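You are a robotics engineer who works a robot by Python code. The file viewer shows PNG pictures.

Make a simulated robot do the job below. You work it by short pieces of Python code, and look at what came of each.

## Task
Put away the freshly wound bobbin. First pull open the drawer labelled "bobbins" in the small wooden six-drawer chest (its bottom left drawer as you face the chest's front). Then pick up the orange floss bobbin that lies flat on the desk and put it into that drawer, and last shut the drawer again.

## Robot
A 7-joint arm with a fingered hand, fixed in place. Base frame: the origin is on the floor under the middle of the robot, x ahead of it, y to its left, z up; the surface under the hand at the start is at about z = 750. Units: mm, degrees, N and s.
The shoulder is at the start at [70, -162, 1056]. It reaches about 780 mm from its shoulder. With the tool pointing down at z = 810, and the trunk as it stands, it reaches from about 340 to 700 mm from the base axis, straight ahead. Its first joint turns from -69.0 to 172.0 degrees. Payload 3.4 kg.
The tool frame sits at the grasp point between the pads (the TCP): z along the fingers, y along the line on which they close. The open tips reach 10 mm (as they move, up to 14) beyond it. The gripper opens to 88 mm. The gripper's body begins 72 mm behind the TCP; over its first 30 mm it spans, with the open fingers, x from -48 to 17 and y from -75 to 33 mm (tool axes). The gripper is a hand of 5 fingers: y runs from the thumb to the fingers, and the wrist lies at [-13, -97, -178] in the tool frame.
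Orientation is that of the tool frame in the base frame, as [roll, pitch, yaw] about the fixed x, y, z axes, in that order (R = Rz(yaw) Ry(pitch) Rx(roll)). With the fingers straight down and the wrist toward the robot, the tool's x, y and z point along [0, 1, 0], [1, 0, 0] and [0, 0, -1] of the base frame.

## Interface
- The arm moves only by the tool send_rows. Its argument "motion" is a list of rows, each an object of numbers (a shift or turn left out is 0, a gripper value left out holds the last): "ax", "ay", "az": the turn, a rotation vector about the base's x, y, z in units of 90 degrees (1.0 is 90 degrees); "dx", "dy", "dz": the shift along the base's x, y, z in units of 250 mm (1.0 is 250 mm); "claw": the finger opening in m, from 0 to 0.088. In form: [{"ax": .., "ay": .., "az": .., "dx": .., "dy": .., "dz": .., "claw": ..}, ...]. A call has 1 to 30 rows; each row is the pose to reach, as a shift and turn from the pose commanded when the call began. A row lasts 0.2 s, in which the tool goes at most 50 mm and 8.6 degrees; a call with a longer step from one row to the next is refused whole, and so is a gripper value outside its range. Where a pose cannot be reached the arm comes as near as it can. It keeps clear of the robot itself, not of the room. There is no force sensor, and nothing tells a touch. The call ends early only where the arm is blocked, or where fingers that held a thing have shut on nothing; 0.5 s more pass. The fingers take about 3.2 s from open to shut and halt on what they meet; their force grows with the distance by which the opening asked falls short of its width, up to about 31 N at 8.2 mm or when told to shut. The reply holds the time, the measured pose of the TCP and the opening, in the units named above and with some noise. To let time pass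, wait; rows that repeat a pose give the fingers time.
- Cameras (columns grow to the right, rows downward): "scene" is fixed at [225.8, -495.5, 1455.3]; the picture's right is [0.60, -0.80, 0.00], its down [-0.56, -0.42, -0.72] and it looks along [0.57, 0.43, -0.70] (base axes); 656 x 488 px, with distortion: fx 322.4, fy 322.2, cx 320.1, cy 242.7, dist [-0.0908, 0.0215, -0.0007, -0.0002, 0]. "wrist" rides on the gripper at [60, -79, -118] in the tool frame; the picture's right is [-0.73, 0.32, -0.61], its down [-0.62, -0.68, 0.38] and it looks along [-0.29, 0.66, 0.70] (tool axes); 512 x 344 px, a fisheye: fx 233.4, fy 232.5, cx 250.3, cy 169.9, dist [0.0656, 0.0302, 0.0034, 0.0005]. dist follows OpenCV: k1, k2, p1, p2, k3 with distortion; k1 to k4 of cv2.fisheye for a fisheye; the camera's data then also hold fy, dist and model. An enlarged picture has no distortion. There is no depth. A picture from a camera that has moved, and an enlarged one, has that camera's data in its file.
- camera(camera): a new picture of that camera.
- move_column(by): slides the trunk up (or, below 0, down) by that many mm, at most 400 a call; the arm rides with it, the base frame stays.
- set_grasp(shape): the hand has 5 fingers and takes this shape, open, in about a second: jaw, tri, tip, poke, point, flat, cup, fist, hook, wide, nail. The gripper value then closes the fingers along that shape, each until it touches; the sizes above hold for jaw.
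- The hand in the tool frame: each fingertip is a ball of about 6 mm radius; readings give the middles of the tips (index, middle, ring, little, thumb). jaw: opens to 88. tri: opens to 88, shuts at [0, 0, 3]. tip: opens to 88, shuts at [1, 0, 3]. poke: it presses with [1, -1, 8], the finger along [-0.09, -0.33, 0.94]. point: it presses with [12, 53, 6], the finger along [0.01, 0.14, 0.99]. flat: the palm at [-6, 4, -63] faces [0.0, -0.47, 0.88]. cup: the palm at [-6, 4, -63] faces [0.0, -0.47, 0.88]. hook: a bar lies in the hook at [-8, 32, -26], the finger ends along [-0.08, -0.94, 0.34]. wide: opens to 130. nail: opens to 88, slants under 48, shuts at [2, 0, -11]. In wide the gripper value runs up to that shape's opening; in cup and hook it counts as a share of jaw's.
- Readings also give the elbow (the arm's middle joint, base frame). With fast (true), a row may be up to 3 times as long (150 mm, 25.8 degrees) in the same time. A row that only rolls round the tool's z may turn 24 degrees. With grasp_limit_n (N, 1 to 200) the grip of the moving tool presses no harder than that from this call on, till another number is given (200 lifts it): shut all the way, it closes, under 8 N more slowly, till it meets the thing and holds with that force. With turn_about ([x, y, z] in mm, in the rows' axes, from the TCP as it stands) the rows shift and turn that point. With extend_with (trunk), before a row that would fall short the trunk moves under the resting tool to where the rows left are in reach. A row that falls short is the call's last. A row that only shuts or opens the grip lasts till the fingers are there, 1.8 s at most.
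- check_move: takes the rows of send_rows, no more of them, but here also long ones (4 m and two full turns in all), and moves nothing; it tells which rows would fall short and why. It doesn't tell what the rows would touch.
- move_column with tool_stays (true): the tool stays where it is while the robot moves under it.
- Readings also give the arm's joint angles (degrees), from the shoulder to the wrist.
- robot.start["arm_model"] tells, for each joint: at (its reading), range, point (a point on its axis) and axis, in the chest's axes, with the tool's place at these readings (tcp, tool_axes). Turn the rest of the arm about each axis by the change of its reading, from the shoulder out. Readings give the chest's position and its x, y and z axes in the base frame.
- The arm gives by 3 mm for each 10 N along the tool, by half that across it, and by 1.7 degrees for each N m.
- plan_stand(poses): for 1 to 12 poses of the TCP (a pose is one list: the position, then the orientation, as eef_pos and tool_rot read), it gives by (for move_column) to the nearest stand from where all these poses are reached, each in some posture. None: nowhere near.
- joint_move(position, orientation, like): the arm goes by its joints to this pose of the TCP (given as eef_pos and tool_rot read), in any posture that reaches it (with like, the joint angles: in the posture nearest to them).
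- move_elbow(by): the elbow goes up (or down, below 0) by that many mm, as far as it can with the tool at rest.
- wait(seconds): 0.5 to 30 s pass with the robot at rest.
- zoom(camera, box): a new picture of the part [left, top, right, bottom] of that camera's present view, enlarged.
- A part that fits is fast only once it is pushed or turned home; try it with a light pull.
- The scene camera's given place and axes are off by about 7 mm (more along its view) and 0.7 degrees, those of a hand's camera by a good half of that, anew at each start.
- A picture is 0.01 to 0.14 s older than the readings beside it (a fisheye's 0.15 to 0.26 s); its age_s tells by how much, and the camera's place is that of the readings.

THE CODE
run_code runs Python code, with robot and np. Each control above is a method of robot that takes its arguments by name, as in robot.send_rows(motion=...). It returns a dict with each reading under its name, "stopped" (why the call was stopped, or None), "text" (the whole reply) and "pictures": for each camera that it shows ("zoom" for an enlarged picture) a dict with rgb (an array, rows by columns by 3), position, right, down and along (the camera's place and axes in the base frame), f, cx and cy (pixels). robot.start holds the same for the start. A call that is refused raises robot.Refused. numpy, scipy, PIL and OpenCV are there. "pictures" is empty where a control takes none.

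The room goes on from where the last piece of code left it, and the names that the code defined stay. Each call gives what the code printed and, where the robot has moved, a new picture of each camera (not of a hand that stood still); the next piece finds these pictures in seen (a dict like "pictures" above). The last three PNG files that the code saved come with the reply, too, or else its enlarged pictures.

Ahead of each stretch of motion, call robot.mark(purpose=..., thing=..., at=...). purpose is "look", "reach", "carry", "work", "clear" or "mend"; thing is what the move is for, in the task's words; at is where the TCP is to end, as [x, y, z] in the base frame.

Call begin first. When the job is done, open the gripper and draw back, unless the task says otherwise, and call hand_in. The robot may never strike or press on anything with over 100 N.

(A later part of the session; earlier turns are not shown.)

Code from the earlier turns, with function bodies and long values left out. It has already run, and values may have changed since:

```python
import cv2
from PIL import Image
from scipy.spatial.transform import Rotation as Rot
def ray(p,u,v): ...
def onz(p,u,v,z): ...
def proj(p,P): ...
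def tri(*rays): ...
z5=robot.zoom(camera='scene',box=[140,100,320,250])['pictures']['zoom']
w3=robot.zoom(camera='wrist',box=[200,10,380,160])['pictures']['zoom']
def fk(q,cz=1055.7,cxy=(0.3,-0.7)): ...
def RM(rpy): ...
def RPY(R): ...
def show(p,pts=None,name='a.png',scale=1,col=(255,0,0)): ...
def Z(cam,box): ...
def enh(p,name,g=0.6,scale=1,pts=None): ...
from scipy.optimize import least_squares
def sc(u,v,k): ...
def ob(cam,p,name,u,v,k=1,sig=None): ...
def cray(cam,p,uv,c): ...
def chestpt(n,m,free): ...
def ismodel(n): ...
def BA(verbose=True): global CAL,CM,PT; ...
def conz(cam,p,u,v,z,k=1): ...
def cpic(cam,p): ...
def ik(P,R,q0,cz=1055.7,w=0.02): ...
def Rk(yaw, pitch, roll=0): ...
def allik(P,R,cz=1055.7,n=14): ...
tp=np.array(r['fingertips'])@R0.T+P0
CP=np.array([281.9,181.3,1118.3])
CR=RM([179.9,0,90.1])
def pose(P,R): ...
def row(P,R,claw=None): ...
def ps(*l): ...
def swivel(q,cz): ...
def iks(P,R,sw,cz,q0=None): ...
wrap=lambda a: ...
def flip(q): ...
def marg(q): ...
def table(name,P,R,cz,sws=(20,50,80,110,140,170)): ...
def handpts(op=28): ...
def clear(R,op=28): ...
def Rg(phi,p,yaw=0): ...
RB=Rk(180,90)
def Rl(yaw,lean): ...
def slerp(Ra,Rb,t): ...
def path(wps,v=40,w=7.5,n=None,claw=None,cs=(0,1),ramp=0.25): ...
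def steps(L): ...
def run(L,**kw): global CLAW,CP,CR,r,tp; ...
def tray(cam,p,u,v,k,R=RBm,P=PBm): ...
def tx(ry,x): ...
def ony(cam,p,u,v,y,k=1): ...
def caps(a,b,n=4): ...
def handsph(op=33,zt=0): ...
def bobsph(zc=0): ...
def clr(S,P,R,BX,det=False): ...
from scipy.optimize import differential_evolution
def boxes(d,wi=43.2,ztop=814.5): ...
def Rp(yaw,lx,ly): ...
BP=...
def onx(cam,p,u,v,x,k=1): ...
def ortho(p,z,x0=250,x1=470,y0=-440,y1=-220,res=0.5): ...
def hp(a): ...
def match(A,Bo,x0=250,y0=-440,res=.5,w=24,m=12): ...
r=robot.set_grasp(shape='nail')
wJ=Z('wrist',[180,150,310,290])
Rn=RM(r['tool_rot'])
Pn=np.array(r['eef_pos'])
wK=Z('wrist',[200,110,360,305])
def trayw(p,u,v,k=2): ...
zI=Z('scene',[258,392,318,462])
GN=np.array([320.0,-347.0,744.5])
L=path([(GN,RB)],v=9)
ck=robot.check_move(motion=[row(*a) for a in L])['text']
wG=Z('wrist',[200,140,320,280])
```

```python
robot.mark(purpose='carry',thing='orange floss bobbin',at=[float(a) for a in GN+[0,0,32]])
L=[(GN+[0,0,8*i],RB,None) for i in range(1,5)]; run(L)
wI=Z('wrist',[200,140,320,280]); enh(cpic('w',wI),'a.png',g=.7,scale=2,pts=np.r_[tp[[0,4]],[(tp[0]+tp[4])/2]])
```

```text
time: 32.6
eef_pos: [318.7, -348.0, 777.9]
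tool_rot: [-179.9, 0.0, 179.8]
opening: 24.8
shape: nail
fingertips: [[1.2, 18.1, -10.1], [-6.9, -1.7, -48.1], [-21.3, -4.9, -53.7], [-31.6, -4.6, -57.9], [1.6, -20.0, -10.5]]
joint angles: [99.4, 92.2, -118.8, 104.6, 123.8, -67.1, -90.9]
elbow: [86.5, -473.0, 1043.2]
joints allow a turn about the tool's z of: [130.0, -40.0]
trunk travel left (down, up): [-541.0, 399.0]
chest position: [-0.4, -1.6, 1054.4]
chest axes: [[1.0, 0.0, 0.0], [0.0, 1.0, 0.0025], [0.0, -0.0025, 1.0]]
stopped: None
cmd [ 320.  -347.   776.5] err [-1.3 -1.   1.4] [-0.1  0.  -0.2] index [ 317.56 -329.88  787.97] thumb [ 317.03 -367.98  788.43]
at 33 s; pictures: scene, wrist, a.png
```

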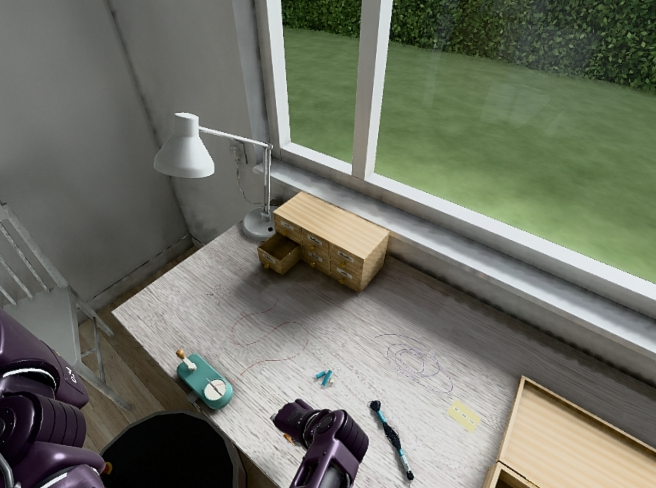

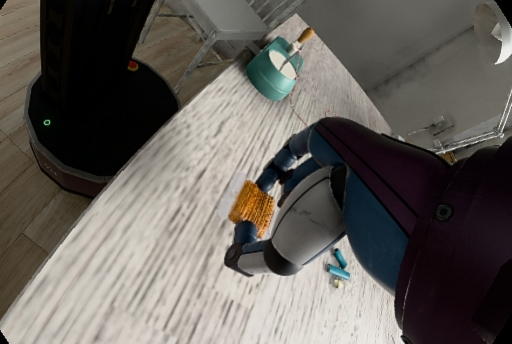

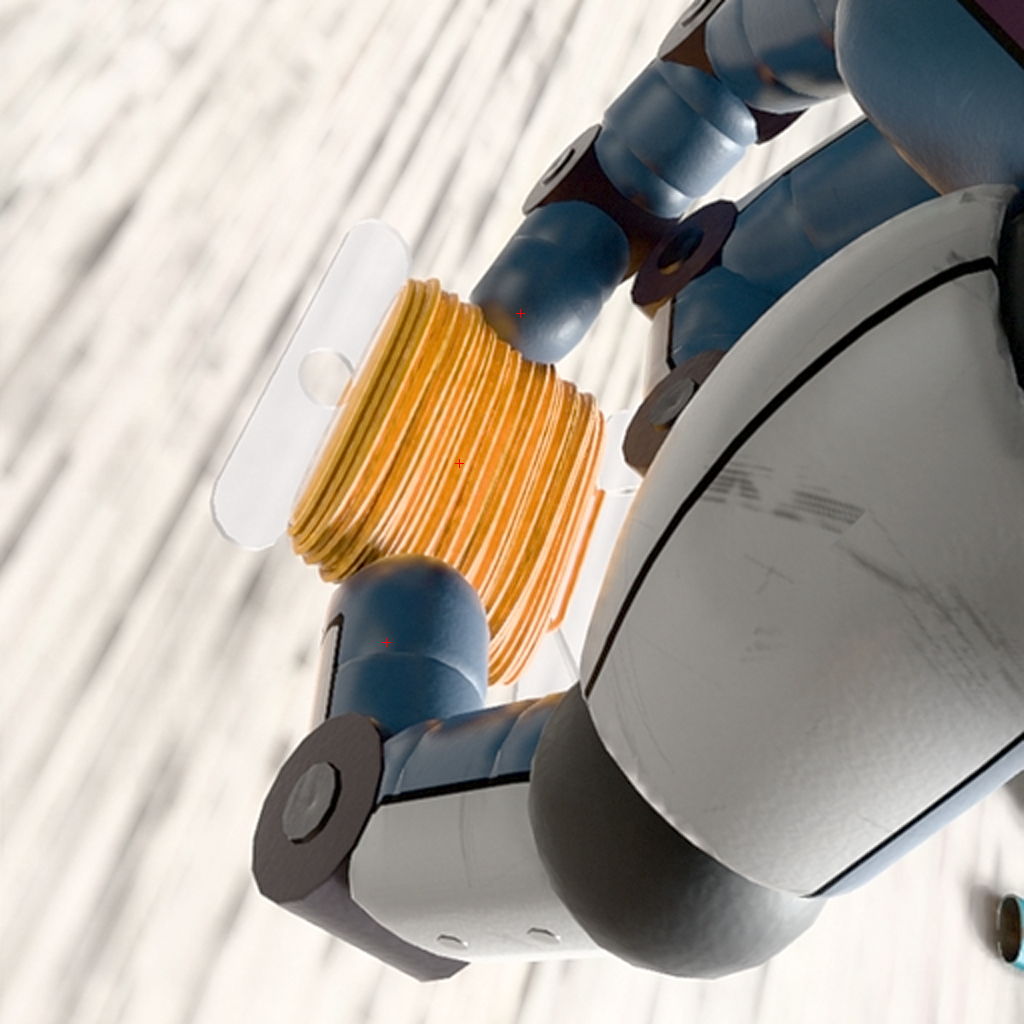

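```python
Rn=RM(r['tool_rot']);Pn=np.array(r['eef_pos'])
print('tIP',tx(trayw(wI,312,802),8),'ttip',tx(trayw(wI,408,635),1.6),'itip',tx(trayw(wI,535,305),1.2),'iDIP',tx(trayw(wI,560,168),8),'iPIP',tx(trayw(wI,697,12),10),'tMCP',tx(trayw(wI,700,805),1),'mDIP',tx(trayw(wI,672,402),-1),'mPIP',tx(trayw(wI,682,250),-1))
print('cam in tool',Rn.T@(wI['position']-Pn))
zI=Z('scene',[258,392,318,462]); enh(cpic('s',zI),'c.png',g=.7,scale=1.5,pts=[Pn+Rn@[4,y,-35] for y in(30,40,50,60)]+[Pn+Rn@[x,14,-68] for x in(-40,-50)])
def nailsph(op):
    t=(op-25)/16; I=lambda a,b:tuple(np.array(a)*(1-t)+np.array(b)*t); S=[]
    for ch in [[I((1,18,-10,6.5),(1,26,-11,6.5)),I((2,28,-21,6.5),(2,35,-21,6.5)),I((4,39,-36,7),(4,47,-38,7)),(8,22,-62,9)],
               [I((1,-20,-10,7),(0,-28,-11,7)),I((1,-40,-22,8.5),(0,-47,-23,8.5)),I((1,-37,-50,9.5),(1,-40,-52,9.5)),(2,-27,-70,12)],
               [(-7,-2,-46,6),(-7,2,-29,6.5),(-8,25,-27,7),(-8,24,-60,9)],
               [(-21,-5,-52,6),(-22,0,-34,6.5),(-23,20,-30,7),(-24,21,-62,9)],
               [(-31,-5,-56,6),(-33,-1,-38,6.5),(-38,14,-37,7),(-39,14,-68,9),(-36,-25,-100,12)]]:
        for a,b in zip(ch[:-1],ch[1:]): S+=caps(a,b)
    S+=[(-13,-58,-125,35),(-13,-97,-178,50),(60,-79,-118,25)]
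    S=np.r_[np.array(S,float),bobsph(-9)+[1,-1,0,0]]; S[:,:3]-=[1,-1,-9]   # about the bobbin's middle
    return S
BX=boxes(86.3); SN=nailsph(34)
for yr in [(100,170),(170,250)]:
  for zt in (769,777,785,793):
    f=lambda x:-clr(SN,np.array([x[0],x[1],zt]),Rp(*x[2:]),BX)+0.01*(abs(x[3])+abs(x[4]))
    o=differential_evolution(f,[(640,700),(-20,35),yr,(-35,35),(-5,40)],seed=1,maxiter=100,popsize=14,tol=1e-3,polish=False)
    R=Rp(*o.x[2:]); P=np.r_[o.x[:2],zt]
    print(zt,round(-o.fun,1),o.x,'wrist dist',np.linalg.norm(P+R@[-14,-96,-169]-[70,-162,1056]).round(0))
```

```text
tIP [  8.   -39.03 -19.72] ttip [  1.6  -19.45 -12.07] itip [  1.2   19.61 -10.8 ] iDIP [  8.    29.55 -17.73] iPIP [ 10.    39.14 -35.69] tMCP [  1.   -39.6  -50.96] mDIP [ -1.    -0.92 -34.47] mPIP [ -1.    19.66 -29.23]
cam in tool [  58.73  -78.21 -117.16]
769 1.5 [677.63  10.96 128.86  12.69  17.24] wrist dist 531.0
777 1.1 [668.81  26.7  135.08  32.89  12.06] wrist dist 557.0
785 0.4 [672.36  25.71 130.3   34.7   18.39] wrist dist 549.0
793 -0.6 [672.31  19.15 130.31  31.1   19.74] wrist dist 539.0
769 3.1 [689.84   3.44 234.83   5.48  36.07] wrist dist 611.0
777 -4.7 [647.97  -3.36 184.71 -34.99   0.02] wrist dist 632.0
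785 3.7 [682.01  12.05 220.16   7.49  26.78] wrist dist 619.0
793 4.1 [687.15   2.7  219.66  -9.66  38.95] wrist dist 582.0
at 33 s; pictures: c.png
```

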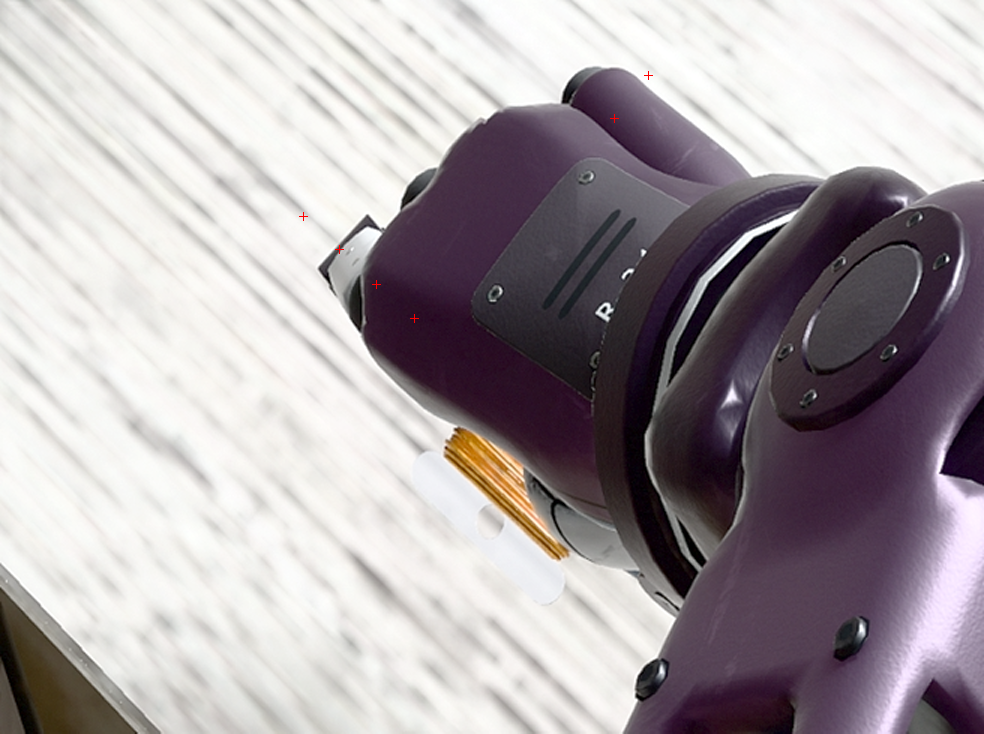

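```python
import time
LO=np.array([b[0] for b in BX.values()],np.float32);HI=np.array([b[1] for b in BX.values()],np.float32)
Rbase=Rk(0,90)
def Rbatch(X): return (Rot.from_euler('zxy',np.c_[X[:,3],X[:,4],-X[:,5]],degrees=True).as_matrix()@Rbase)
def cb(S,X):
    R=Rbatch(X).astype(np.float32); W=np.einsum('nij,sj->nsi',R,S[:,:3].astype(np.float32))+X[:,None,:3].astype(np.float32)
    best=np.full(W.shape[:2],1e3,np.float32)
    for lo,hi in zip(LO,HI):
        q=np.maximum(lo-W,W-hi); m=np.maximum(q,0); best=np.minimum(best,np.sqrt(m[...,0]**2+m[...,1]**2+m[...,2]**2)+np.minimum(np.maximum(np.maximum(q[...,0],q[...,1]),q[...,2]),0))
    wd=np.linalg.norm(X[:,:3]+R@np.array([-14,-96,-169.])-[70,-162,1056],axis=1)
    return (best-S[:,3]).min(1),wd,(W[...,2]-S[:,3]).min(1)
def cem(f,lo,hi,n=400,it=45,seed=0):
    g=np.random.RandomState(seed); lo=np.array(lo,float);hi=np.array(hi,float); X=g.uniform(lo,hi,(n*6,len(lo))); F=f(X); o=np.argsort(-F)[:n//3];X,F=X[o],F[o]
    for k in range(it*3):
        a,b=g.randint(len(X),size=(2,len(X))); pb=np.argsort(-F)[g.randint(len(X)//6,size=len(X))]; fs=g.uniform(.4,.9,(len(X),1))
        Y=np.clip(X+fs*(X[pb]-X)+fs*(X[a]-X[b]),lo,hi); G_=f(Y); m=G_>F; X[m]=Y[m];F[m]=G_[m]
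    return X[F.argmax()],F.max()
S25,S35=nailsph(25),nailsph(35); t0=time.time()
for yr in [(20,80),(100,170),(170,250)]:
  for zt in (772,784,796,808):
    out=[]
    for S in (S25,S35):
        def f(X): c,wd,zm=cb(S,X); return c-0.5*np.maximum(wd-556,0)-np.maximum(761-zm,0)
        x,v=cem(f,[640,-20,zt,yr[0],-35,-10],[705,35,zt,yr[1],35,45],n=240,it=25); out.append(f'{v:5.1f} {x.round(0)}')
    print(zt,*out)
print(time.time()-t0)
```

```text
772   2.5 [678.  13. 772.  47.  -2.  19.]   1.3 [677.  13. 772.  48.  -2.  16.]
784   2.6 [687.  10. 784.  44.  -5.  35.]   2.0 [688.  10. 784.  45.  -5.  35.]
796   3.6 [674.   8. 796.  43.  -7.  20.]   2.3 [689.  11. 796.  48.  -4.  40.]
808   9.6 [674.   3. 808.  40.  -5.  17.]   8.3 [676.   1. 808.  39.  -5.  19.]
772   1.8 [677.  25. 772. 112.  17.   9.]   0.6 [679.  -1. 772. 116.  -8.  10.]
784   1.0 [673.  23. 784. 131.  31.  18.]   1.0 [673.  24. 784. 130.  32.  19.]
796   1.7 [654.  19. 796. 167.  14.  21.]  -0.5 [668.  16. 796. 160.   9.  38.]
808   5.8 [666.  19. 808. 162.  10.  40.]   3.9 [673.  18. 808. 156.   2.  44.]
772  -3.1 [656.  10. 772. 170.   4.  19.]  -6.7 [651.  11. 772. 170.   9.  16.]
784   1.5 [686.   7. 784. 210.  -6.  45.]  -1.1 [683.   5. 784. 214. -11.  45.]
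796   4.7 [687.   1. 796. 212. -16.  45.]   3.4 [685.  -2. 796. 213. -18.  45.]
808   6.4 [684.   7. 808. 214.   1.  45.]   5.1 [684.   4. 808. 216.  -2.  45.]
2.433924674987793
at 33 s; pictures: none, as the robot has not moved
```

```python
# lamp rim: fit a circle to rim points seen in three pictures
wL=Z('wrist',[440,0,512,85]); enh(wL,'a.png',g=.8,scale=2)
rimobs=[('s',z5,uv) for uv in [(88,222),(100,236),(140,251),(190,258),(240,258),(275,250),(286,240)]]+[('w',w3,uv) for uv in [(177,232),(200,268),(240,318),(285,372)]]
def rimpts(x):
    Rr=Rot.from_euler('xy',x[4:6],degrees=True).as_matrix(); a=np.linspace(0,2*np.pi,720); return x[:3]+x[3]*np.c_[np.cos(a),np.sin(a),0*a]@Rr.T
def rr(x):
    P=rimpts(x); return [np.linalg.norm(np.cross(P-o,d),axis=1).min() for o,d in [cray(c,p,uv,CAL) for c,p,uv in rimobs]]+[x[4]/10,x[5]/20]
o=least_squares(rr,[550,160,1060,70,0,10],diff_step=1e-3); LR=o.x; print(LR,o.fun); RIM=rimpts(LR); print(RIM.min(0),RIM.max(0))
S33=nailsph(34)
zs=np.array([771,790,810,835.])
def unpack(X,z):
    # x,y at 4 levels; yaw,lx,ly at the lowest and the highest level
    w=np.array([np.interp(z,zs,np.eye(4)[i]) for i in range(4)]); t=(z-zs[0])/(zs[-1]-zs[0])
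    return np.c_[X[:,0:4]@w,X[:,4:8]@w,np.full(len(X),z),X[:,8:11]*(1-t)+X[:,11:14]*t]
def fpath(X):
    cs=[];pen=0
    for z in np.arange(771,836,4.):
        c,wd,zm=cb(S25,unpack(X,z)); cs.append(c); pen=np.maximum(pen,0.3*np.maximum(wd-556,0))
    for z in (771,777,783): cs.append(cb(S33,unpack(X,z))[0]+1)
    cs=np.array(cs); sm=-np.log(np.exp(-2*cs).sum(0))/2
    return sm-pen-0.01*np.abs(X[:,8:11]-X[:,11:14]).sum(1)-0.01*np.abs(np.diff(X[:,:4],2)).sum(1)-0.01*np.abs(np.diff(X[:,4:8],2)).sum(1)
SOL={}
for nm,yr in [('46',(30,65)),('125',(105,150))]:
    x,v=cem(fpath,[650]*4+[-10]*4+[yr[0],-20,0]*2,[695]*4+[28]*4+[yr[1],35,40]*2,n=300,it=70); SOL[nm]=x; print(nm,v,x)
    print([round(float(cb(S25,unpack(x[None],z))[0][0]),1) for z in np.arange(771,836,4.)]);print([round(float(cb(S33,unpack(x[None],z))[0][0]),1) for z in np.arange(771,836,4.)])
    U=unpack(x[None],835)[0]; W=U[:3]+Rp(*U[3:])@[-14,-96,-169]; print('wrist at hover',W,'to lamp rim',np.linalg.norm(RIM-W,axis=1).min())
```

```text
[ 550.34  182.65 1072.6    71.5     2.8    21.72] [1.42 1.81 1.67 0.07 1.04 1.09 0.76 0.84 1.37 0.86 0.76 0.28 1.09]
[ 483.9   111.23 1045.94] [ 616.78  254.07 1099.26]
46 0.8054270654963812 [681.02 676.67 667.99 659.09  11.11   9.06   6.73   4.39  45.8   -3.68  23.43  31.51  -8.95  23.43]
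[1.9, 2.0, 2.1, 2.1, 2.4, 2.5, 2.6, 2.8, 3.0, 3.3, 3.9, 3.9, 4.3, 3.1, 4.1, 5.7, 7.3]
[1.7, 1.5, 1.4, 1.3, 1.2, 1.1, 1.0, 1.0, 0.9, 0.9, 1.1, 1.0, 1.3, 2.9, 4.1, 5.7, 7.3]
wrist at hover [540.34 104.3  952.84] to lamp rim 112.68039100447078
125 -1.8828623302465297 [677.02 672.95 667.27 661.84  14.03  10.63   5.21  -0.2  131.29  18.55  19.38 132.18  18.55  19.38]
[1.1, 0.4, 0.5, 0.2, -0.7, -0.0, -1.1, -0.7, -0.7, -1.2, -0.2, -0.3, 0.7, 0.2, 1.5, 3.2, 4.5]
[1.1, 0.4, -0.0, -0.3, -1.1, -1.5, -2.4, -1.6, -2.7, -2.4, -2.7, -2.9, -2.4, -3.1, -1.6, 1.5, 4.5]
wrist at hover [ 558.32 -124.9   943.2 ] to lamp rim 266.5794210901961
at 33 s; pictures: a.png
```

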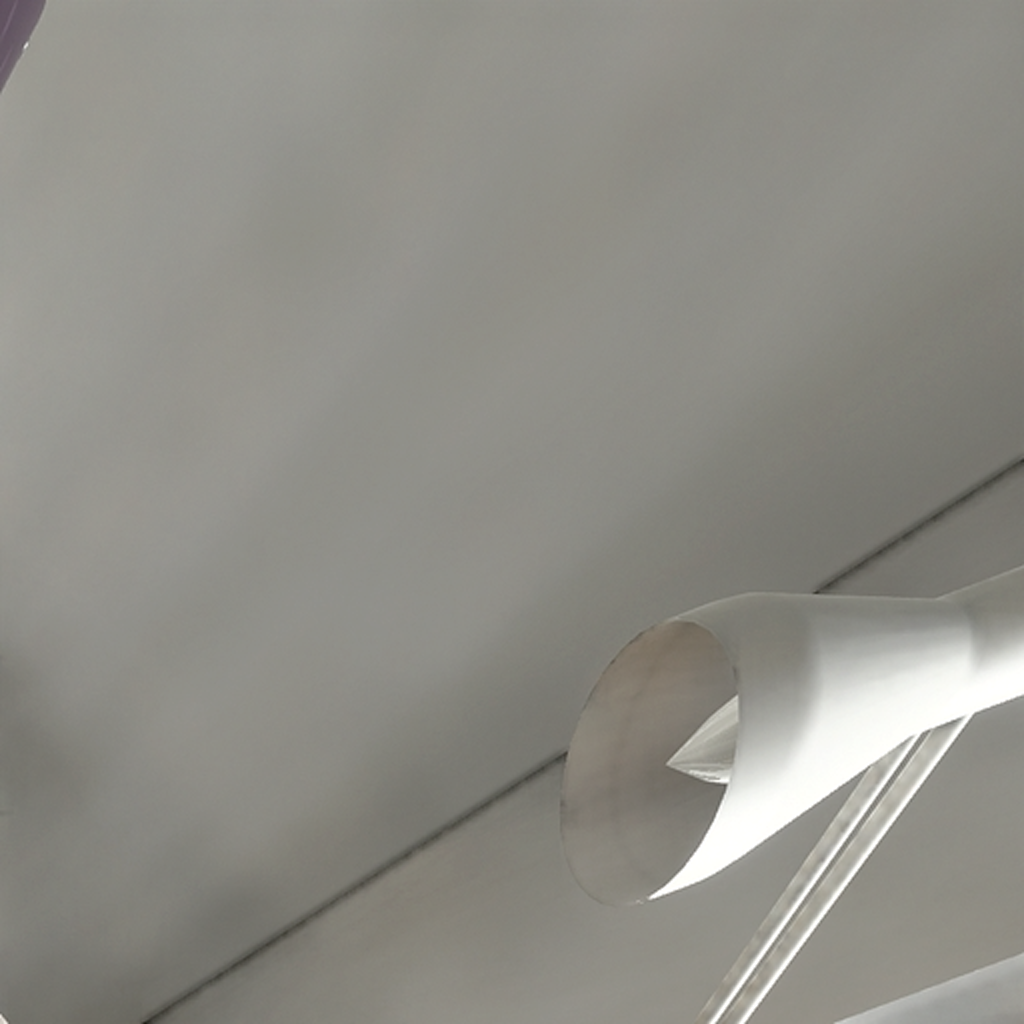

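```python
rimobs+=[('w',wL,sc(*uv,2)) for uv in [(685,617),(725,640),(740,710),(725,790),(680,872),(625,906),(575,880),(560,810),(580,720),(630,645)]]
o=least_squares(rr,LR,diff_step=1e-3); LR=o.x; print(LR,o.fun); RIM=rimpts(LR); print(RIM.min(0),RIM.max(0))
x=SOL['46']
def PP(z,x=x):
    U=unpack(x[None],z)[0]; R=Rp(*U[3:]); return U[:3]-R@[1,-1,-9],R
for z in (835,810,790,771): print(z,PP(z)[0],RPY(PP(z)[1]),{k:(v[0],v[1][:3].round(0).tolist()) for k,v in clr(S25,unpack(x[None],z)[0][:3],PP(z)[1],BX,True).items()})
H,RH=PP(835)
Lc=path([(CP+[25,20,45],slerp(RB,RH,.08)),([520,-130,850],slerp(RB,RH,.6)),(H+[-25,-18,12],slerp(RB,RH,.95)),(H,RH)],v=40,w=7.5); print(steps(Lc))
print(robot.check_move(motion=[row(*a) for a in Lc])['text'])
print(robot.check_move(motion=[row(*a) for a in Lc[1::2]+[PP(z) for z in (835,810,790,771)]])['text'])
table('hover',H,RH,1055.7,(80,110,125,140)); table('low',*PP(771),1055.7,(80,110,125,140))
```

```text
[ 544.27  160.12 1081.66   68.63    0.07   18.37] [1.49 0.66 0.19 0.26 0.14 0.22 2.13 2.99 1.26 1.52 3.87 1.04 2.44 1.33 0.23 0.92 0.85 1.25 0.84 3.73 5.43 0.01 0.92]
[ 479.15   91.49 1060.03] [ 609.4   228.74 1103.29]
835 [662.24   1.63 826.91] [160.02 -15.33  32.36] {'chest': (26.2, [19.0, 17.0, 0.0]), 'knob': (7.3, [19.0, 17.0, 0.0]), 'front': (11.3, [-19.0, -17.0, 0.0]), 'left': (14.5, [0.0, -39.0, -13.0]), 'right': (23.9, [-19.0, 17.0, 0.0])}
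810 [671.3    4.26 801.88] [160.22 -14.53  38.21] {'chest': (16.8, [19.0, 17.0, 0.0]), 'knob': (13.2, [19.0, 17.0, 0.0]), 'front': (3.8, [0.0, -38.0, -22.0]), 'left': (3.7, [0.0, -38.0, -22.0]), 'right': (11.8, [-39.0, 15.0, -28.0])}
790 [680.1    6.84 781.86] [160.33 -14.    42.91] {'chest': (11.6, [3.0, 40.0, -27.0]), 'knob': (4.3, [6.0, 29.0, -44.0]), 'front': (2.7, [0.0, -36.0, -41.0]), 'left': (2.5, [0.0, -36.0, -41.0]), 'right': (2.5, [-39.0, 15.0, -28.0])}
771 [684.57   9.12 762.85] [160.39 -13.59  47.4 ] {'chest': (7.3, [3.0, 40.0, -27.0]), 'knob': (4.5, [7.0, 23.0, -53.0]), 'front': (1.9, [-39.0, 2.0, -70.0]), 'left': (3.3, [0.0, -36.0, -41.0]), 'right': (1.9, [-40.0, 15.0, -49.0])}
(27, np.float64(26.466601629360724), np.float64(7.460274160710211))
every row is in reach
fingertips at the last pose, as now bent (base frame): [[667.0, -11.0, 844.0], [636.0, 7.0, 869.0], [621.0, 3.0, 870.0], [612.0, -2.0, 871.0], [650.0, 20.0, 832.0]]
every row is in reach
fingertips at the last pose, as now bent (base frame): [[693.0, -2.0, 780.0], [659.0, 8.0, 806.0], [646.0, 1.0, 807.0], [638.0, -6.0, 809.0], [668.0, 24.0, 768.0]]
hover cz 1055.7
   sw 80 [ 76.  -9. -86.  44.  19. -96. 119.] m -15 | flip [-161.   96.  -61.] m -15 elbow [363. -86. 986.] 
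   sw 110 [  86.  -11. -113.   44.   47.  -90.  129.] m -9 | flip [-133.   90.  -51.] m -9 elbow [ 368.  -79. 1026.] 
   sw 125 [  91.  -13. -126.   44.   61.  -85.  132.] m -4 | flip [-119.   85.  -48.] m -4 elbow [ 366.  -69. 1044.] 
   sw 140 [  95.  -17. -139.   44.   74.  -79.  135.] m 2 | flip [-106.   79.  -45.] m 2 elbow [ 362.  -56. 1059.] 
low cz 1055.7
   sw 80 [ 70.  -8. -89.  39.  15. -77. 113.] m 4 | flip [-165.   77.  -67.] m -1 elbow [355. -93. 955.] 
   sw 110 [  79.  -10. -116.   39.   41.  -72.  123.] m 9 | flip [-139.   72.  -57.] m 9 elbow [363. -85. 989.] 
   sw 125 [  83.  -12. -129.   39.   53.  -68.  127.] m 11 | flip [-127.   68.  -53.] m 11 elbow [ 364.  -76. 1004.] 
   sw 140 [  87.  -15. -143.   39.   66.  -63.  130.] m 4 | flip [-114.   63.  -50.] m 4 elbow [ 362.  -63. 1016.]
at 33 s; pictures: scene, wrist
```

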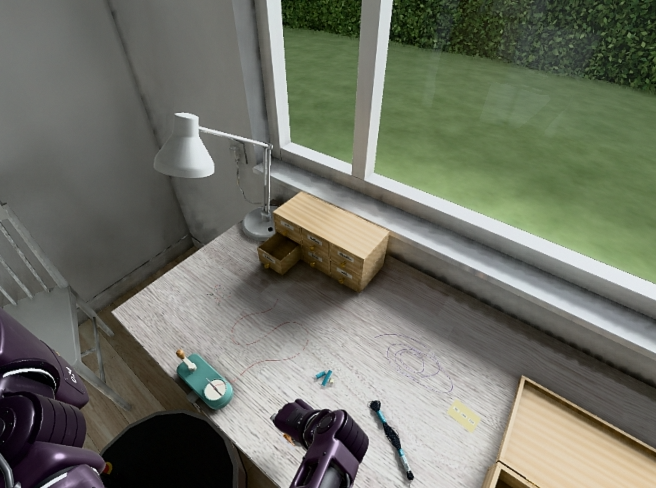

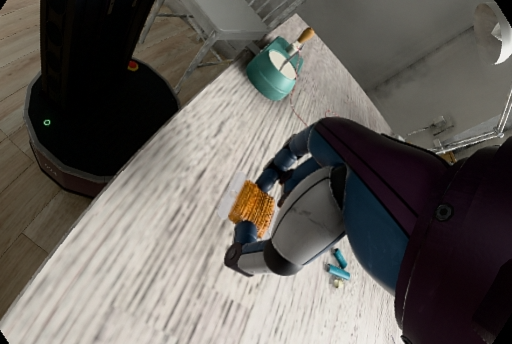

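```python
x,v=cem(lambda X:fpath(np.c_[X,X[:,8:11]]),[650]*4+[-10]*4+[44,-4,10],[695]*4+[28]*4+[60,15,35],n=300,it=70); x=np.r_[x,x[8:11]]; print(v,x)
print([round(float(cb(S25,unpack(x[None],z))[0][0]),1) for z in np.arange(771,836,4.)]);print([round(float(cb(S33,unpack(x[None],z))[0][0]),1) for z in np.arange(771,836,4.)])
XP=x.copy()
def PP(z,x=XP):
    U=unpack(x[None],z)[0]; R=Rp(*U[3:]); return U[:3]-R@[1,-1,-9],R
for z in (835,810,790,771): print(z,PP(z)[0],RPY(PP(z)[1]),cb(S25,unpack(x[None],z))[2],{k:(v[0],v[1][:3].round(0).tolist()) for k,v in clr(S25,unpack(x[None],z)[0][:3],PP(z)[1],BX,True).items()})
H,RH=PP(835)
Lc=path([(CP+[25,20,45],slerp(RB,RH,.06)),([520,-130,850],slerp(RB,RH,.55)),(H+[-25,-18,12],slerp(RB,RH,.92)),(H,RH)],v=40,w=7.5); print(steps(Lc))
print([round(float(clr(S25,a[0]+a[1]@[1,-1,-9],a[1],BX))) for a in Lc])
print(robot.check_move(motion=[row(*a) for a in Lc[1::2]+[PP(z) for z in (835,810,790,771)]])['text'])
table('hover',H,RH,1055.7,(110,125,140)); table('low',*PP(771),1055.7,(110,125,140))
```

```text
0.49192627291948987 [679.46 677.04 671.98 657.23  11.03  10.81  10.59  10.37  44.    -2.82  22.81  44.    -2.82  22.81]
[1.6, 1.5, 1.9, 1.6, 1.9, 2.0, 2.2, 3.0, 3.5, 3.8, 3.9, 3.7, 2.4, 2.2, 3.5, 5.9, 8.3]
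[0.9, 1.0, 1.0, 0.9, 0.6, 0.7, 1.2, 1.1, 1.3, 1.3, 1.4, 0.6, -0.7, 0.5, 3.5, 5.9, 8.3]
835 [660.67   8.52 826.77] [161.84 -14.33  45.73] [823.17] {'chest': (27.3, [19.0, 17.0, 0.0]), 'knob': (8.3, [19.0, 17.0, 0.0]), 'front': (10.4, [-19.0, -17.0, 0.0]), 'left': (15.7, [0.0, -39.0, -13.0]), 'right': (26.8, [-19.0, 17.0, 0.0])}
810 [675.42   8.74 801.77] [161.84 -14.33  45.73] [798.17] {'chest': (12.5, [19.0, 17.0, 0.0]), 'knob': (6.2, [1.0, 29.0, -12.0]), 'front': (4.1, [0.0, -38.0, -22.0]), 'left': (3.8, [0.0, -39.0, -13.0]), 'right': (11.5, [-39.0, 15.0, -28.0])}
790 [680.47   8.96 781.77] [161.84 -14.33  45.73] [778.17] {'chest': (9.3, [3.0, 40.0, -27.0]), 'knob': (2.3, [6.0, 29.0, -44.0]), 'front': (2.0, [0.0, -36.0, -41.0]), 'left': (3.5, [0.0, -37.0, -32.0]), 'right': (2.2, [-39.0, 15.0, -28.0])}
771 [682.9    9.18 762.77] [161.84 -14.33  45.73] [759.17] {'chest': (9.2, [3.0, 40.0, -27.0]), 'knob': (5.7, [7.0, 23.0, -53.0]), 'front': (1.6, [-39.0, 2.0, -70.0]), 'left': (3.2, [0.0, -36.0, -41.0]), 'right': (1.6, [-40.0, 15.0, -49.0])}
(25, np.float64(31.054511024914287), np.float64(7.444673500434079))
[350, 345, 337, 326, 312, 294, 274, 255, 227, 200, 174, 149, 125, 101, 79, 61, 48, 40, 31, 23, 20, 16, 12, 10, 8]
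every row is in reach
fingertips at the last pose, as now bent (base frame): [[691.0, -2.0, 779.0], [658.0, 8.0, 806.0], [644.0, 1.0, 807.0], [636.0, -6.0, 808.0], [666.0, 24.0, 769.0]]
hover cz 1055.7
   sw 110 [  89.   -2. -113.   61.   44.  -83.  127.] m -2 | flip [-136.   83.  -53.] m -2 elbow [ 378. -125. 1042.] 
   sw 125 [  96.   -5. -126.   61.   56.  -77.  132.] m 4 | flip [-124.   77.  -48.] m 4 elbow [ 376. -110. 1069.] 
   sw 140 [ 101.  -10. -138.   61.   68.  -70.  136.] m 9 | flip [-112.   70.  -44.] m 9 elbow [ 370.  -89. 1091.] 
low cz 1055.7
   sw 110 [  80.  -10. -116.   39.   42.  -72.  123.] m 9 | flip [-138.   72.  -57.] m 9 elbow [364. -85. 990.] 
   sw 125 [  84.  -12. -129.   39.   55.  -68.  127.] m 11 | flip [-125.   68.  -53.] m 11 elbow [ 364.  -76. 1005.] 
   sw 140 [  87.  -15. -143.   39.   68.  -63.  130.] m 4 | flip [-112.   63.  -50.] m 4 elbow [ 362.  -63. 1018.]
at 33 s; pictures: scene, wrist
```

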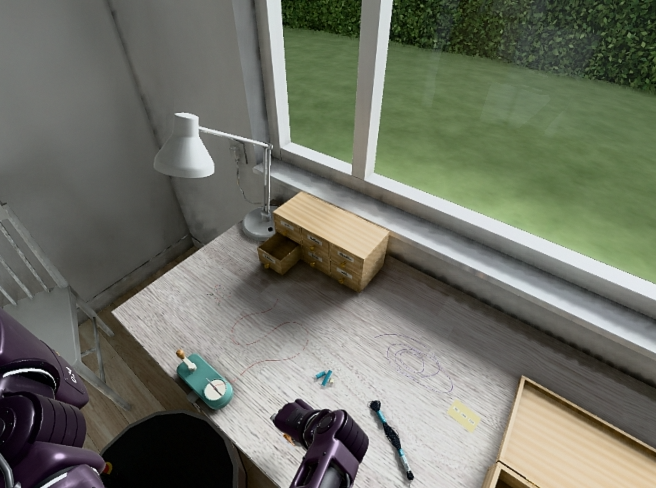

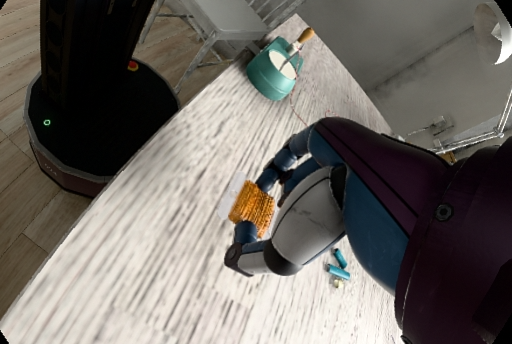

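```python
robot.mark(purpose='carry',thing='orange floss bobbin',at=[float(a) for a in H])
run(Lc)
def overlay(cam,p,name,k,S=None,P=None,R=None,g=.55):
    q=cpic(cam,p); im=p['rgb'].astype(float)/255; im=((im/np.percentile(im,99.5)).clip(0,1)**g*255).astype(np.uint8); im=cv2.resize(im,None,fx=k,fy=k,interpolation=cv2.INTER_CUBIC)
    pr=lambda P:((proj(q,P)+.5)*k-.5).round().astype(np.int32)
    cv2.polylines(im,[pr([[710,51.6,814.5],[627.4,51.6,814.5],[627.4,-34.8,814.5],[710,-34.8,814.5]])],False,(0,255,0),1)
    for uv in pr(np.r_[tp,[PT['K01']]]): cv2.drawMarker(im,tuple(int(a) for a in uv),(255,0,0),cv2.MARKER_CROSS,9,1)
    if S is not None:
        W=S[:,:3]@R.T+P
        for uv,w,rad in zip(pr(W),W,S[:,3]): cv2.circle(im,tuple(int(a) for a in uv),int(k*q['f']*rad/((w-q['position'])@q['along'])),(0,255,255),1)
    Image.fromarray(im).save(name)
JS=np.array([(4,39,-36,7),(2,28,-21,6.5),(1,-40,-22,8.5),(1,-37,-50,9.5),(-8,25,-27,7),(-23,20,-30,7),(-38,14,-37,7),(-39,14,-68,9),(-36,-25,-100,12),(8,22,-62,9)],float)
wM=Z('wrist',[140,110,380,330]); overlay('w',wM,'a.png',2)
zM=Z('scene',[228,195,318,275]); overlay('s',zM,'c.png',1.5,JS,np.array(r['eef_pos']),RM(r['tool_rot']))
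```

```text
time: 38.7
eef_pos: [660.7, 8.1, 828.2]
tool_rot: [162.0, -14.2, 46.1]
opening: 24.4
shape: nail
fingertips: [[1.2, 18.1, -10.1], [-6.9, -1.7, -48.1], [-21.3, -4.9, -53.7], [-31.6, -4.6, -57.9], [1.6, -20.0, -10.5]]
joint angles: [92.6, -3.1, -118.2, 61.6, 49.6, -80.9, 129.3]
elbow: [376.5, -120.7, 1056.7]
joints allow a turn about the tool's z of: [30.0, -100.0]
trunk travel left (down, up): [-541.0, 399.0]
chest position: [1.5, -2.1, 1057.0]
chest axes: [[1.0, 0.0, -0.0013], [0.0, 1.0, 0.0005], [0.0013, -0.0005, 1.0]]
stopped: None
cmd [660.67   8.52 826.77] err [ 0.03 -0.42  1.43] [0.02 0.2  0.41] index [669.08  -3.52 843.23] thumb [645.08  23.98 832.28]
at 39 s; pictures: scene, wrist, a.png, c.png
```

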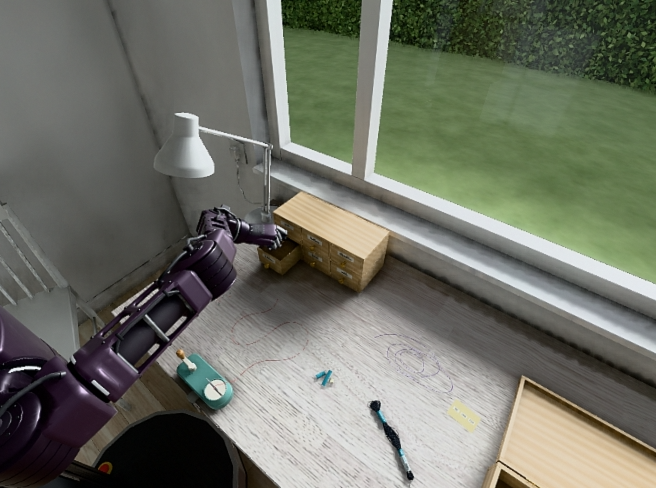

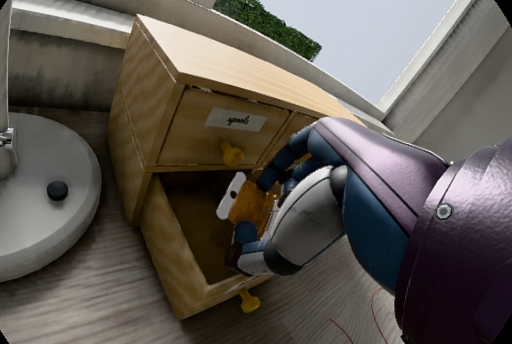

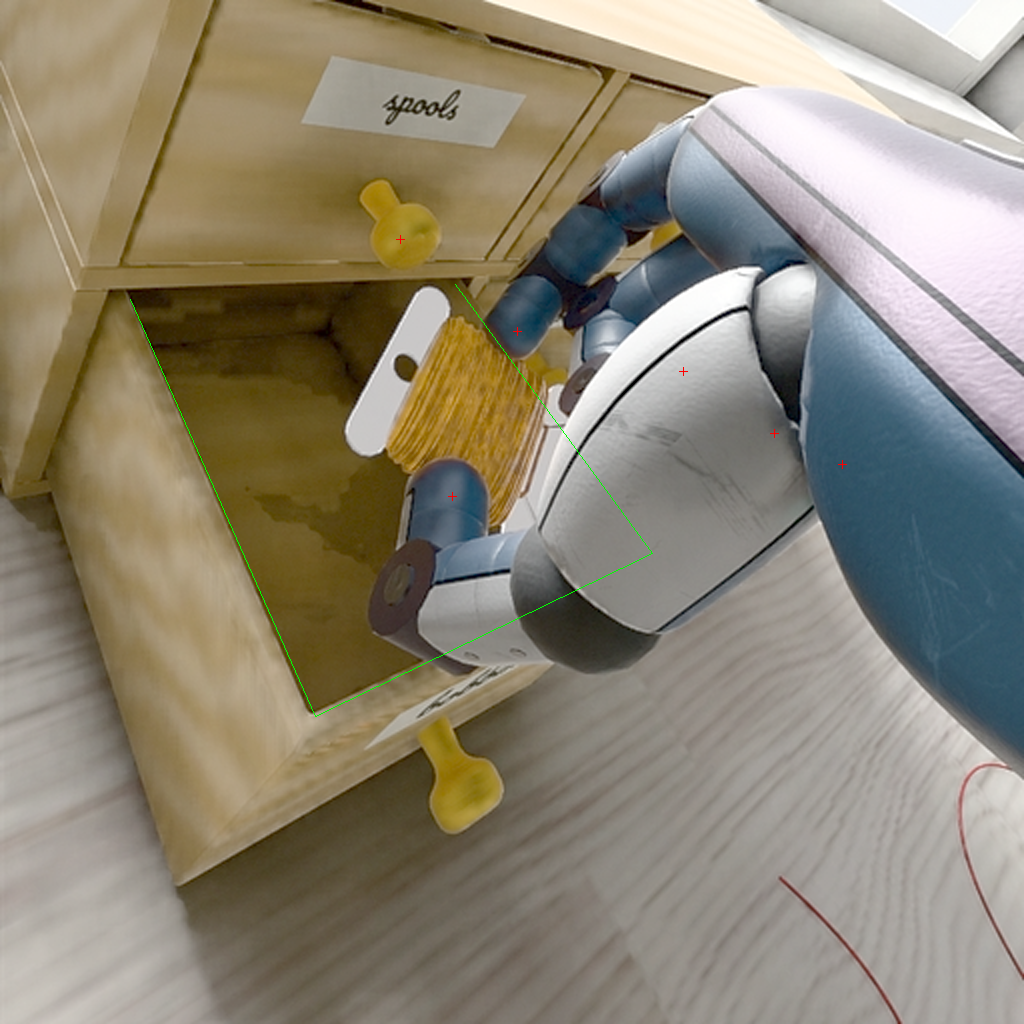

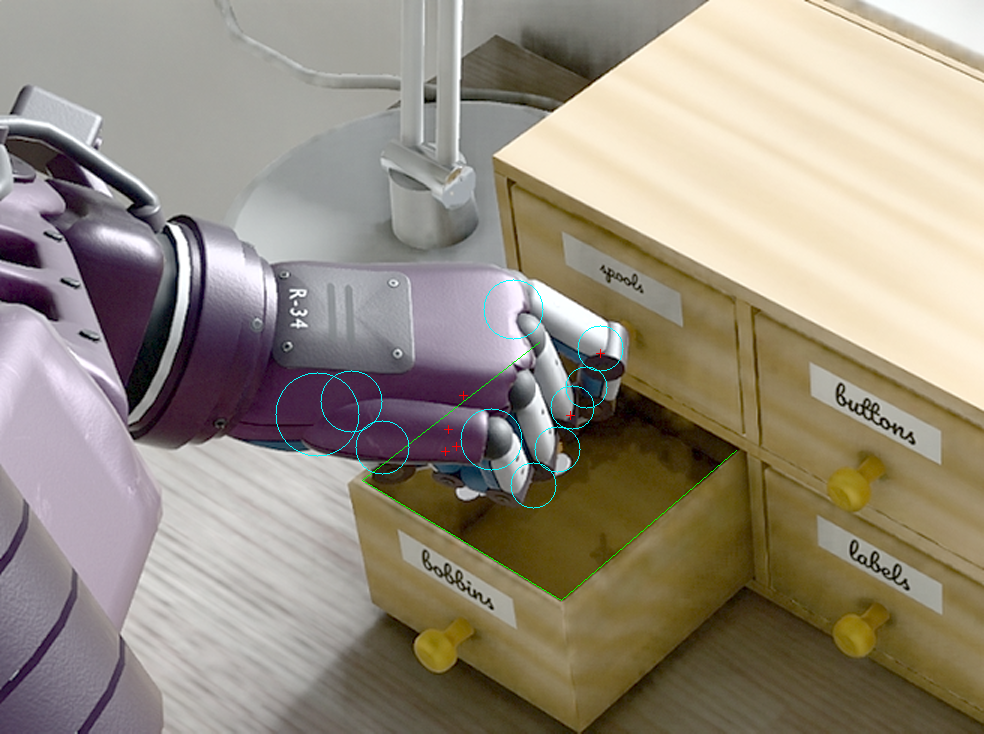

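```python
off=np.array([0.3,-0.4,-0.7])
robot.mark(purpose='carry',thing='orange floss bobbin',at=[float(a) for a in PP(773)[0]+off])
L=path([(PP(822)[0]+off,RH),(PP(810)[0]+off,RH),(PP(792)[0]+off,RH)],v=9); print(steps(L)); run(L)
wM=Z('wrist',[140,110,380,330]); overlay('w',wM,'a.png',2)
zM=Z('scene',[240,212,315,278]); overlay('s',zM,'c.png',1.5,JS,np.array(r['eef_pos']),RM(r['tool_rot']))
```

```text
(8, np.float64(8.156795917391625), np.float64(5.916606384034779e-15))
time: 40.7
eef_pos: [680.4, 7.5, 783.8]
tool_rot: [161.9, -14.1, 46.0]
opening: 24.4
shape: nail
fingertips: [[1.2, 18.1, -10.1], [-6.9, -1.7, -48.1], [-21.3, -4.9, -53.7], [-31.6, -4.6, -57.9], [1.6, -20.0, -10.5]]
joint angles: [80.7, -5.5, -107.7, 47.1, 36.3, -77.9, 121.5]
elbow: [368.7, -105.6, 998.0]
joints allow a turn about the tool's z of: [10.0, -100.0]
trunk travel left (down, up): [-541.0, 399.0]
chest position: [1.9, -1.5, 1054.0]
chest axes: [[1.0, 0.0, -0.0013], [0.0, 1.0, 0.0006], [0.0013, -0.0006, 1.0]]
stopped: None
cmd [680.27   8.54 783.07] err [ 0.13 -1.04  0.73] [-0.12  0.2   0.28] index [688.75  -4.1  798.86] thumb [664.82  23.43 787.84]
at 41 s; pictures: scene, wrist, a.png, c.png
```

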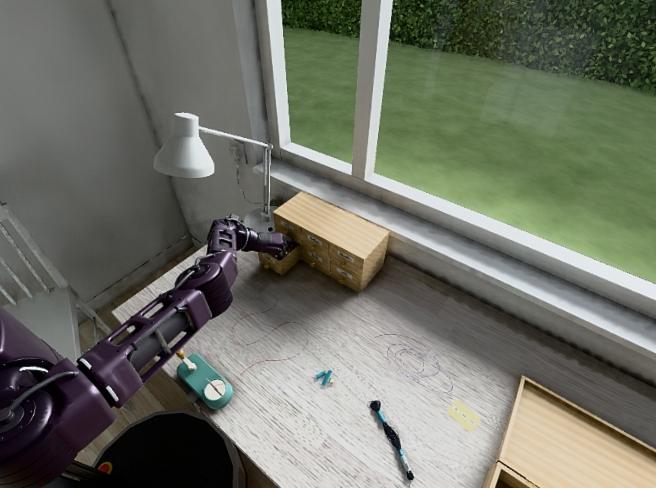

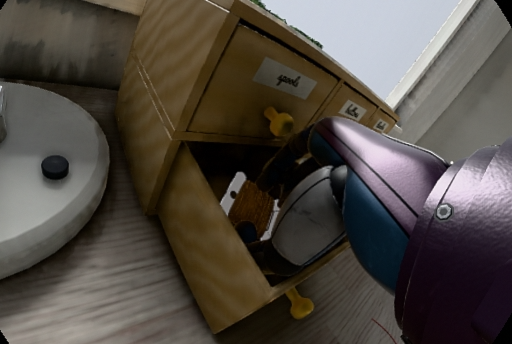

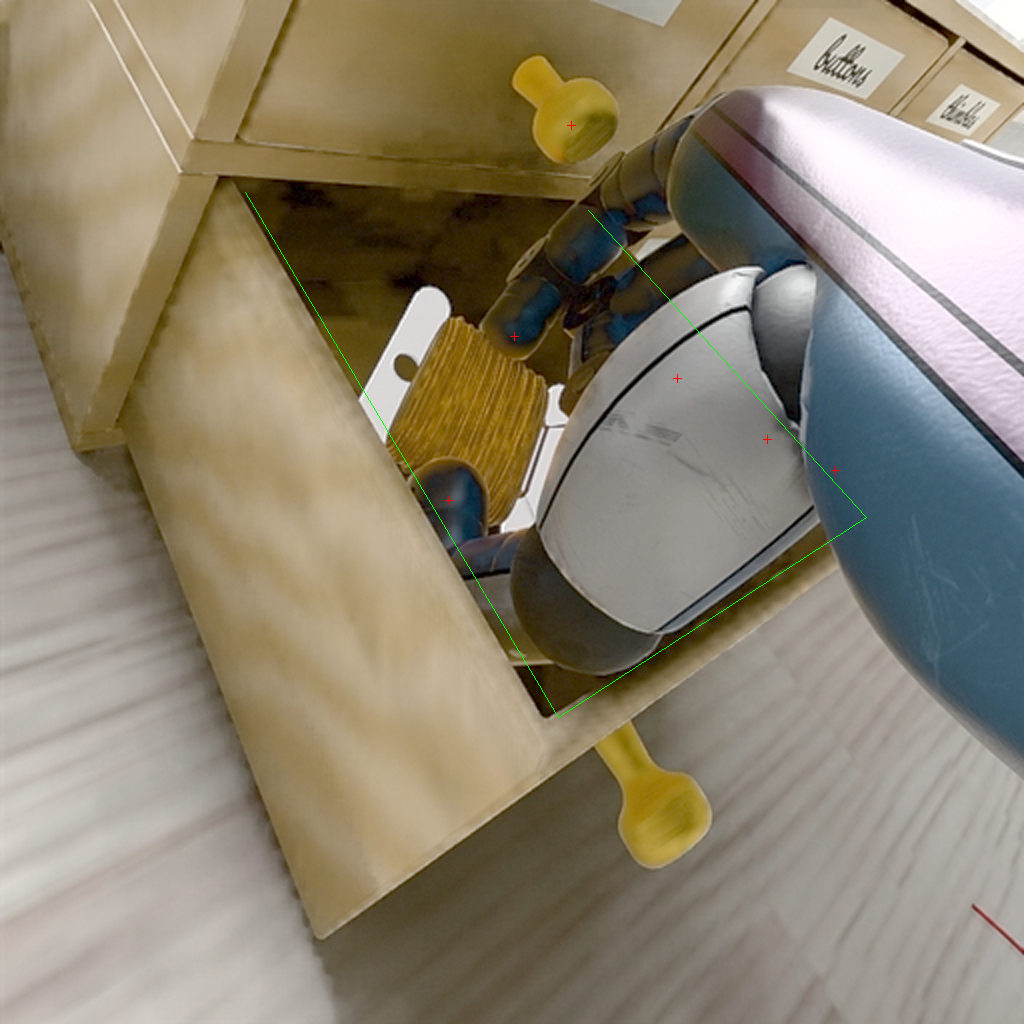

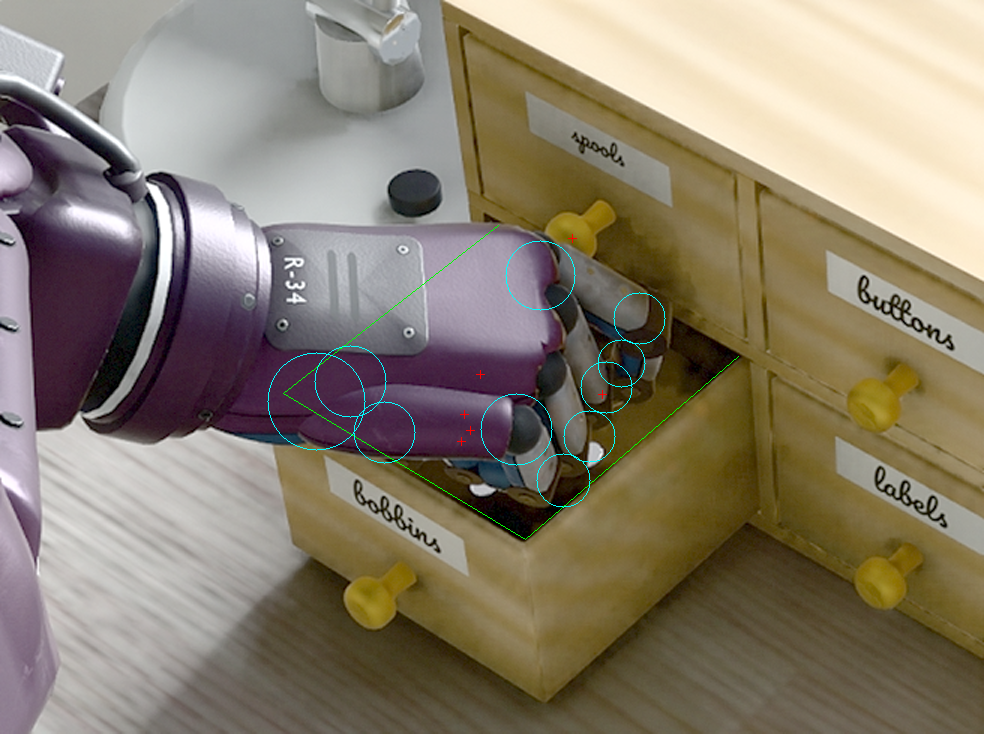

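```python
PL=PP(773.5)[0]+off+[1,0,0]
robot.mark(purpose='carry',thing='orange floss bobbin',at=[float(a) for a in PL])
L=path([(PL,RH)],v=7); print(steps(L)); run(L)
if r['stopped'] is None and np.linalg.norm(np.array(r['eef_pos'])-CP)<4:
    robot.mark(purpose='clear',thing='orange floss bobbin',at=[float(a) for a in PL])
    run([(CP,CR,35)])
wM=Z('wrist',[170,120,350,300]); overlay('w',wM,'a.png',2)
zM=Z('scene',[240,212,315,278]); overlay('s',zM,'c.png',1.5)
```

```text
(4, np.float64(6.283407308742496), np.float64(0.0))
time: 41.8
eef_pos: [685.0, 8.7, 766.1]
tool_rot: [161.9, -14.1, 46.0]
opening: 24.4
shape: nail
fingertips: [[1.2, 18.1, -10.1], [-6.9, -1.7, -48.1], [-21.3, -4.9, -53.7], [-31.6, -4.6, -57.9], [1.6, -20.0, -10.5]]
joint angles: [75.6, -7.0, -100.8, 41.5, 28.5, -76.5, 118.3]
elbow: [363.7, -98.8, 974.9]
joints allow a turn about the tool's z of: [10.0, -100.0]
trunk travel left (down, up): [-541.0, 399.0]
chest position: [1.8, -1.4, 1054.5]
chest axes: [[1.0, 0.0, -0.0013], [0.0, 1.0, 0.0005], [0.0013, -0.0005, 1.0]]
stopped: None
cmd [683.88   8.75 764.57] err [ 1.12 -0.05  1.53] [-0.12  0.2   0.28] index [693.35  -2.9  781.16] thumb [669.42  24.63 770.14]
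time: 43.1
eef_pos: [684.9, 8.9, 766.1]
tool_rot: [161.9, -14.2, 46.0]
opening: 34.7
shape: nail
fingertips: [[1.0, 23.7, -9.6], [-7.2, -3.1, -39.5], [-21.3, -5.6, -47.2], [-31.4, -6.7, -53.6], [1.5, -23.7, -12.7]]
joint angles: [75.6, -7.0, -100.8, 41.6, 28.5, -76.5, 118.4]
elbow: [363.7, -98.8, 974.9]
joints allow a turn about the tool's z of: [10.0, -100.0]
trunk travel left (down, up): [-541.0, 399.0]
chest position: [1.8, -1.4, 1054.5]
chest axes: [[1.0, 0.0, -0.0013], [0.0, 1.0, 0.0005], [0.0013, -0.0005, 1.0]]
stopped: None
cmd [683.88   8.75 764.57] err [1.02 0.15 1.53] [-0.05  0.13  0.28] index [696.82  -6.89 782.33] thumb [666.06  27.5  771.03]
at 43 s; pictures: scene, wrist, a.png, c.png
```

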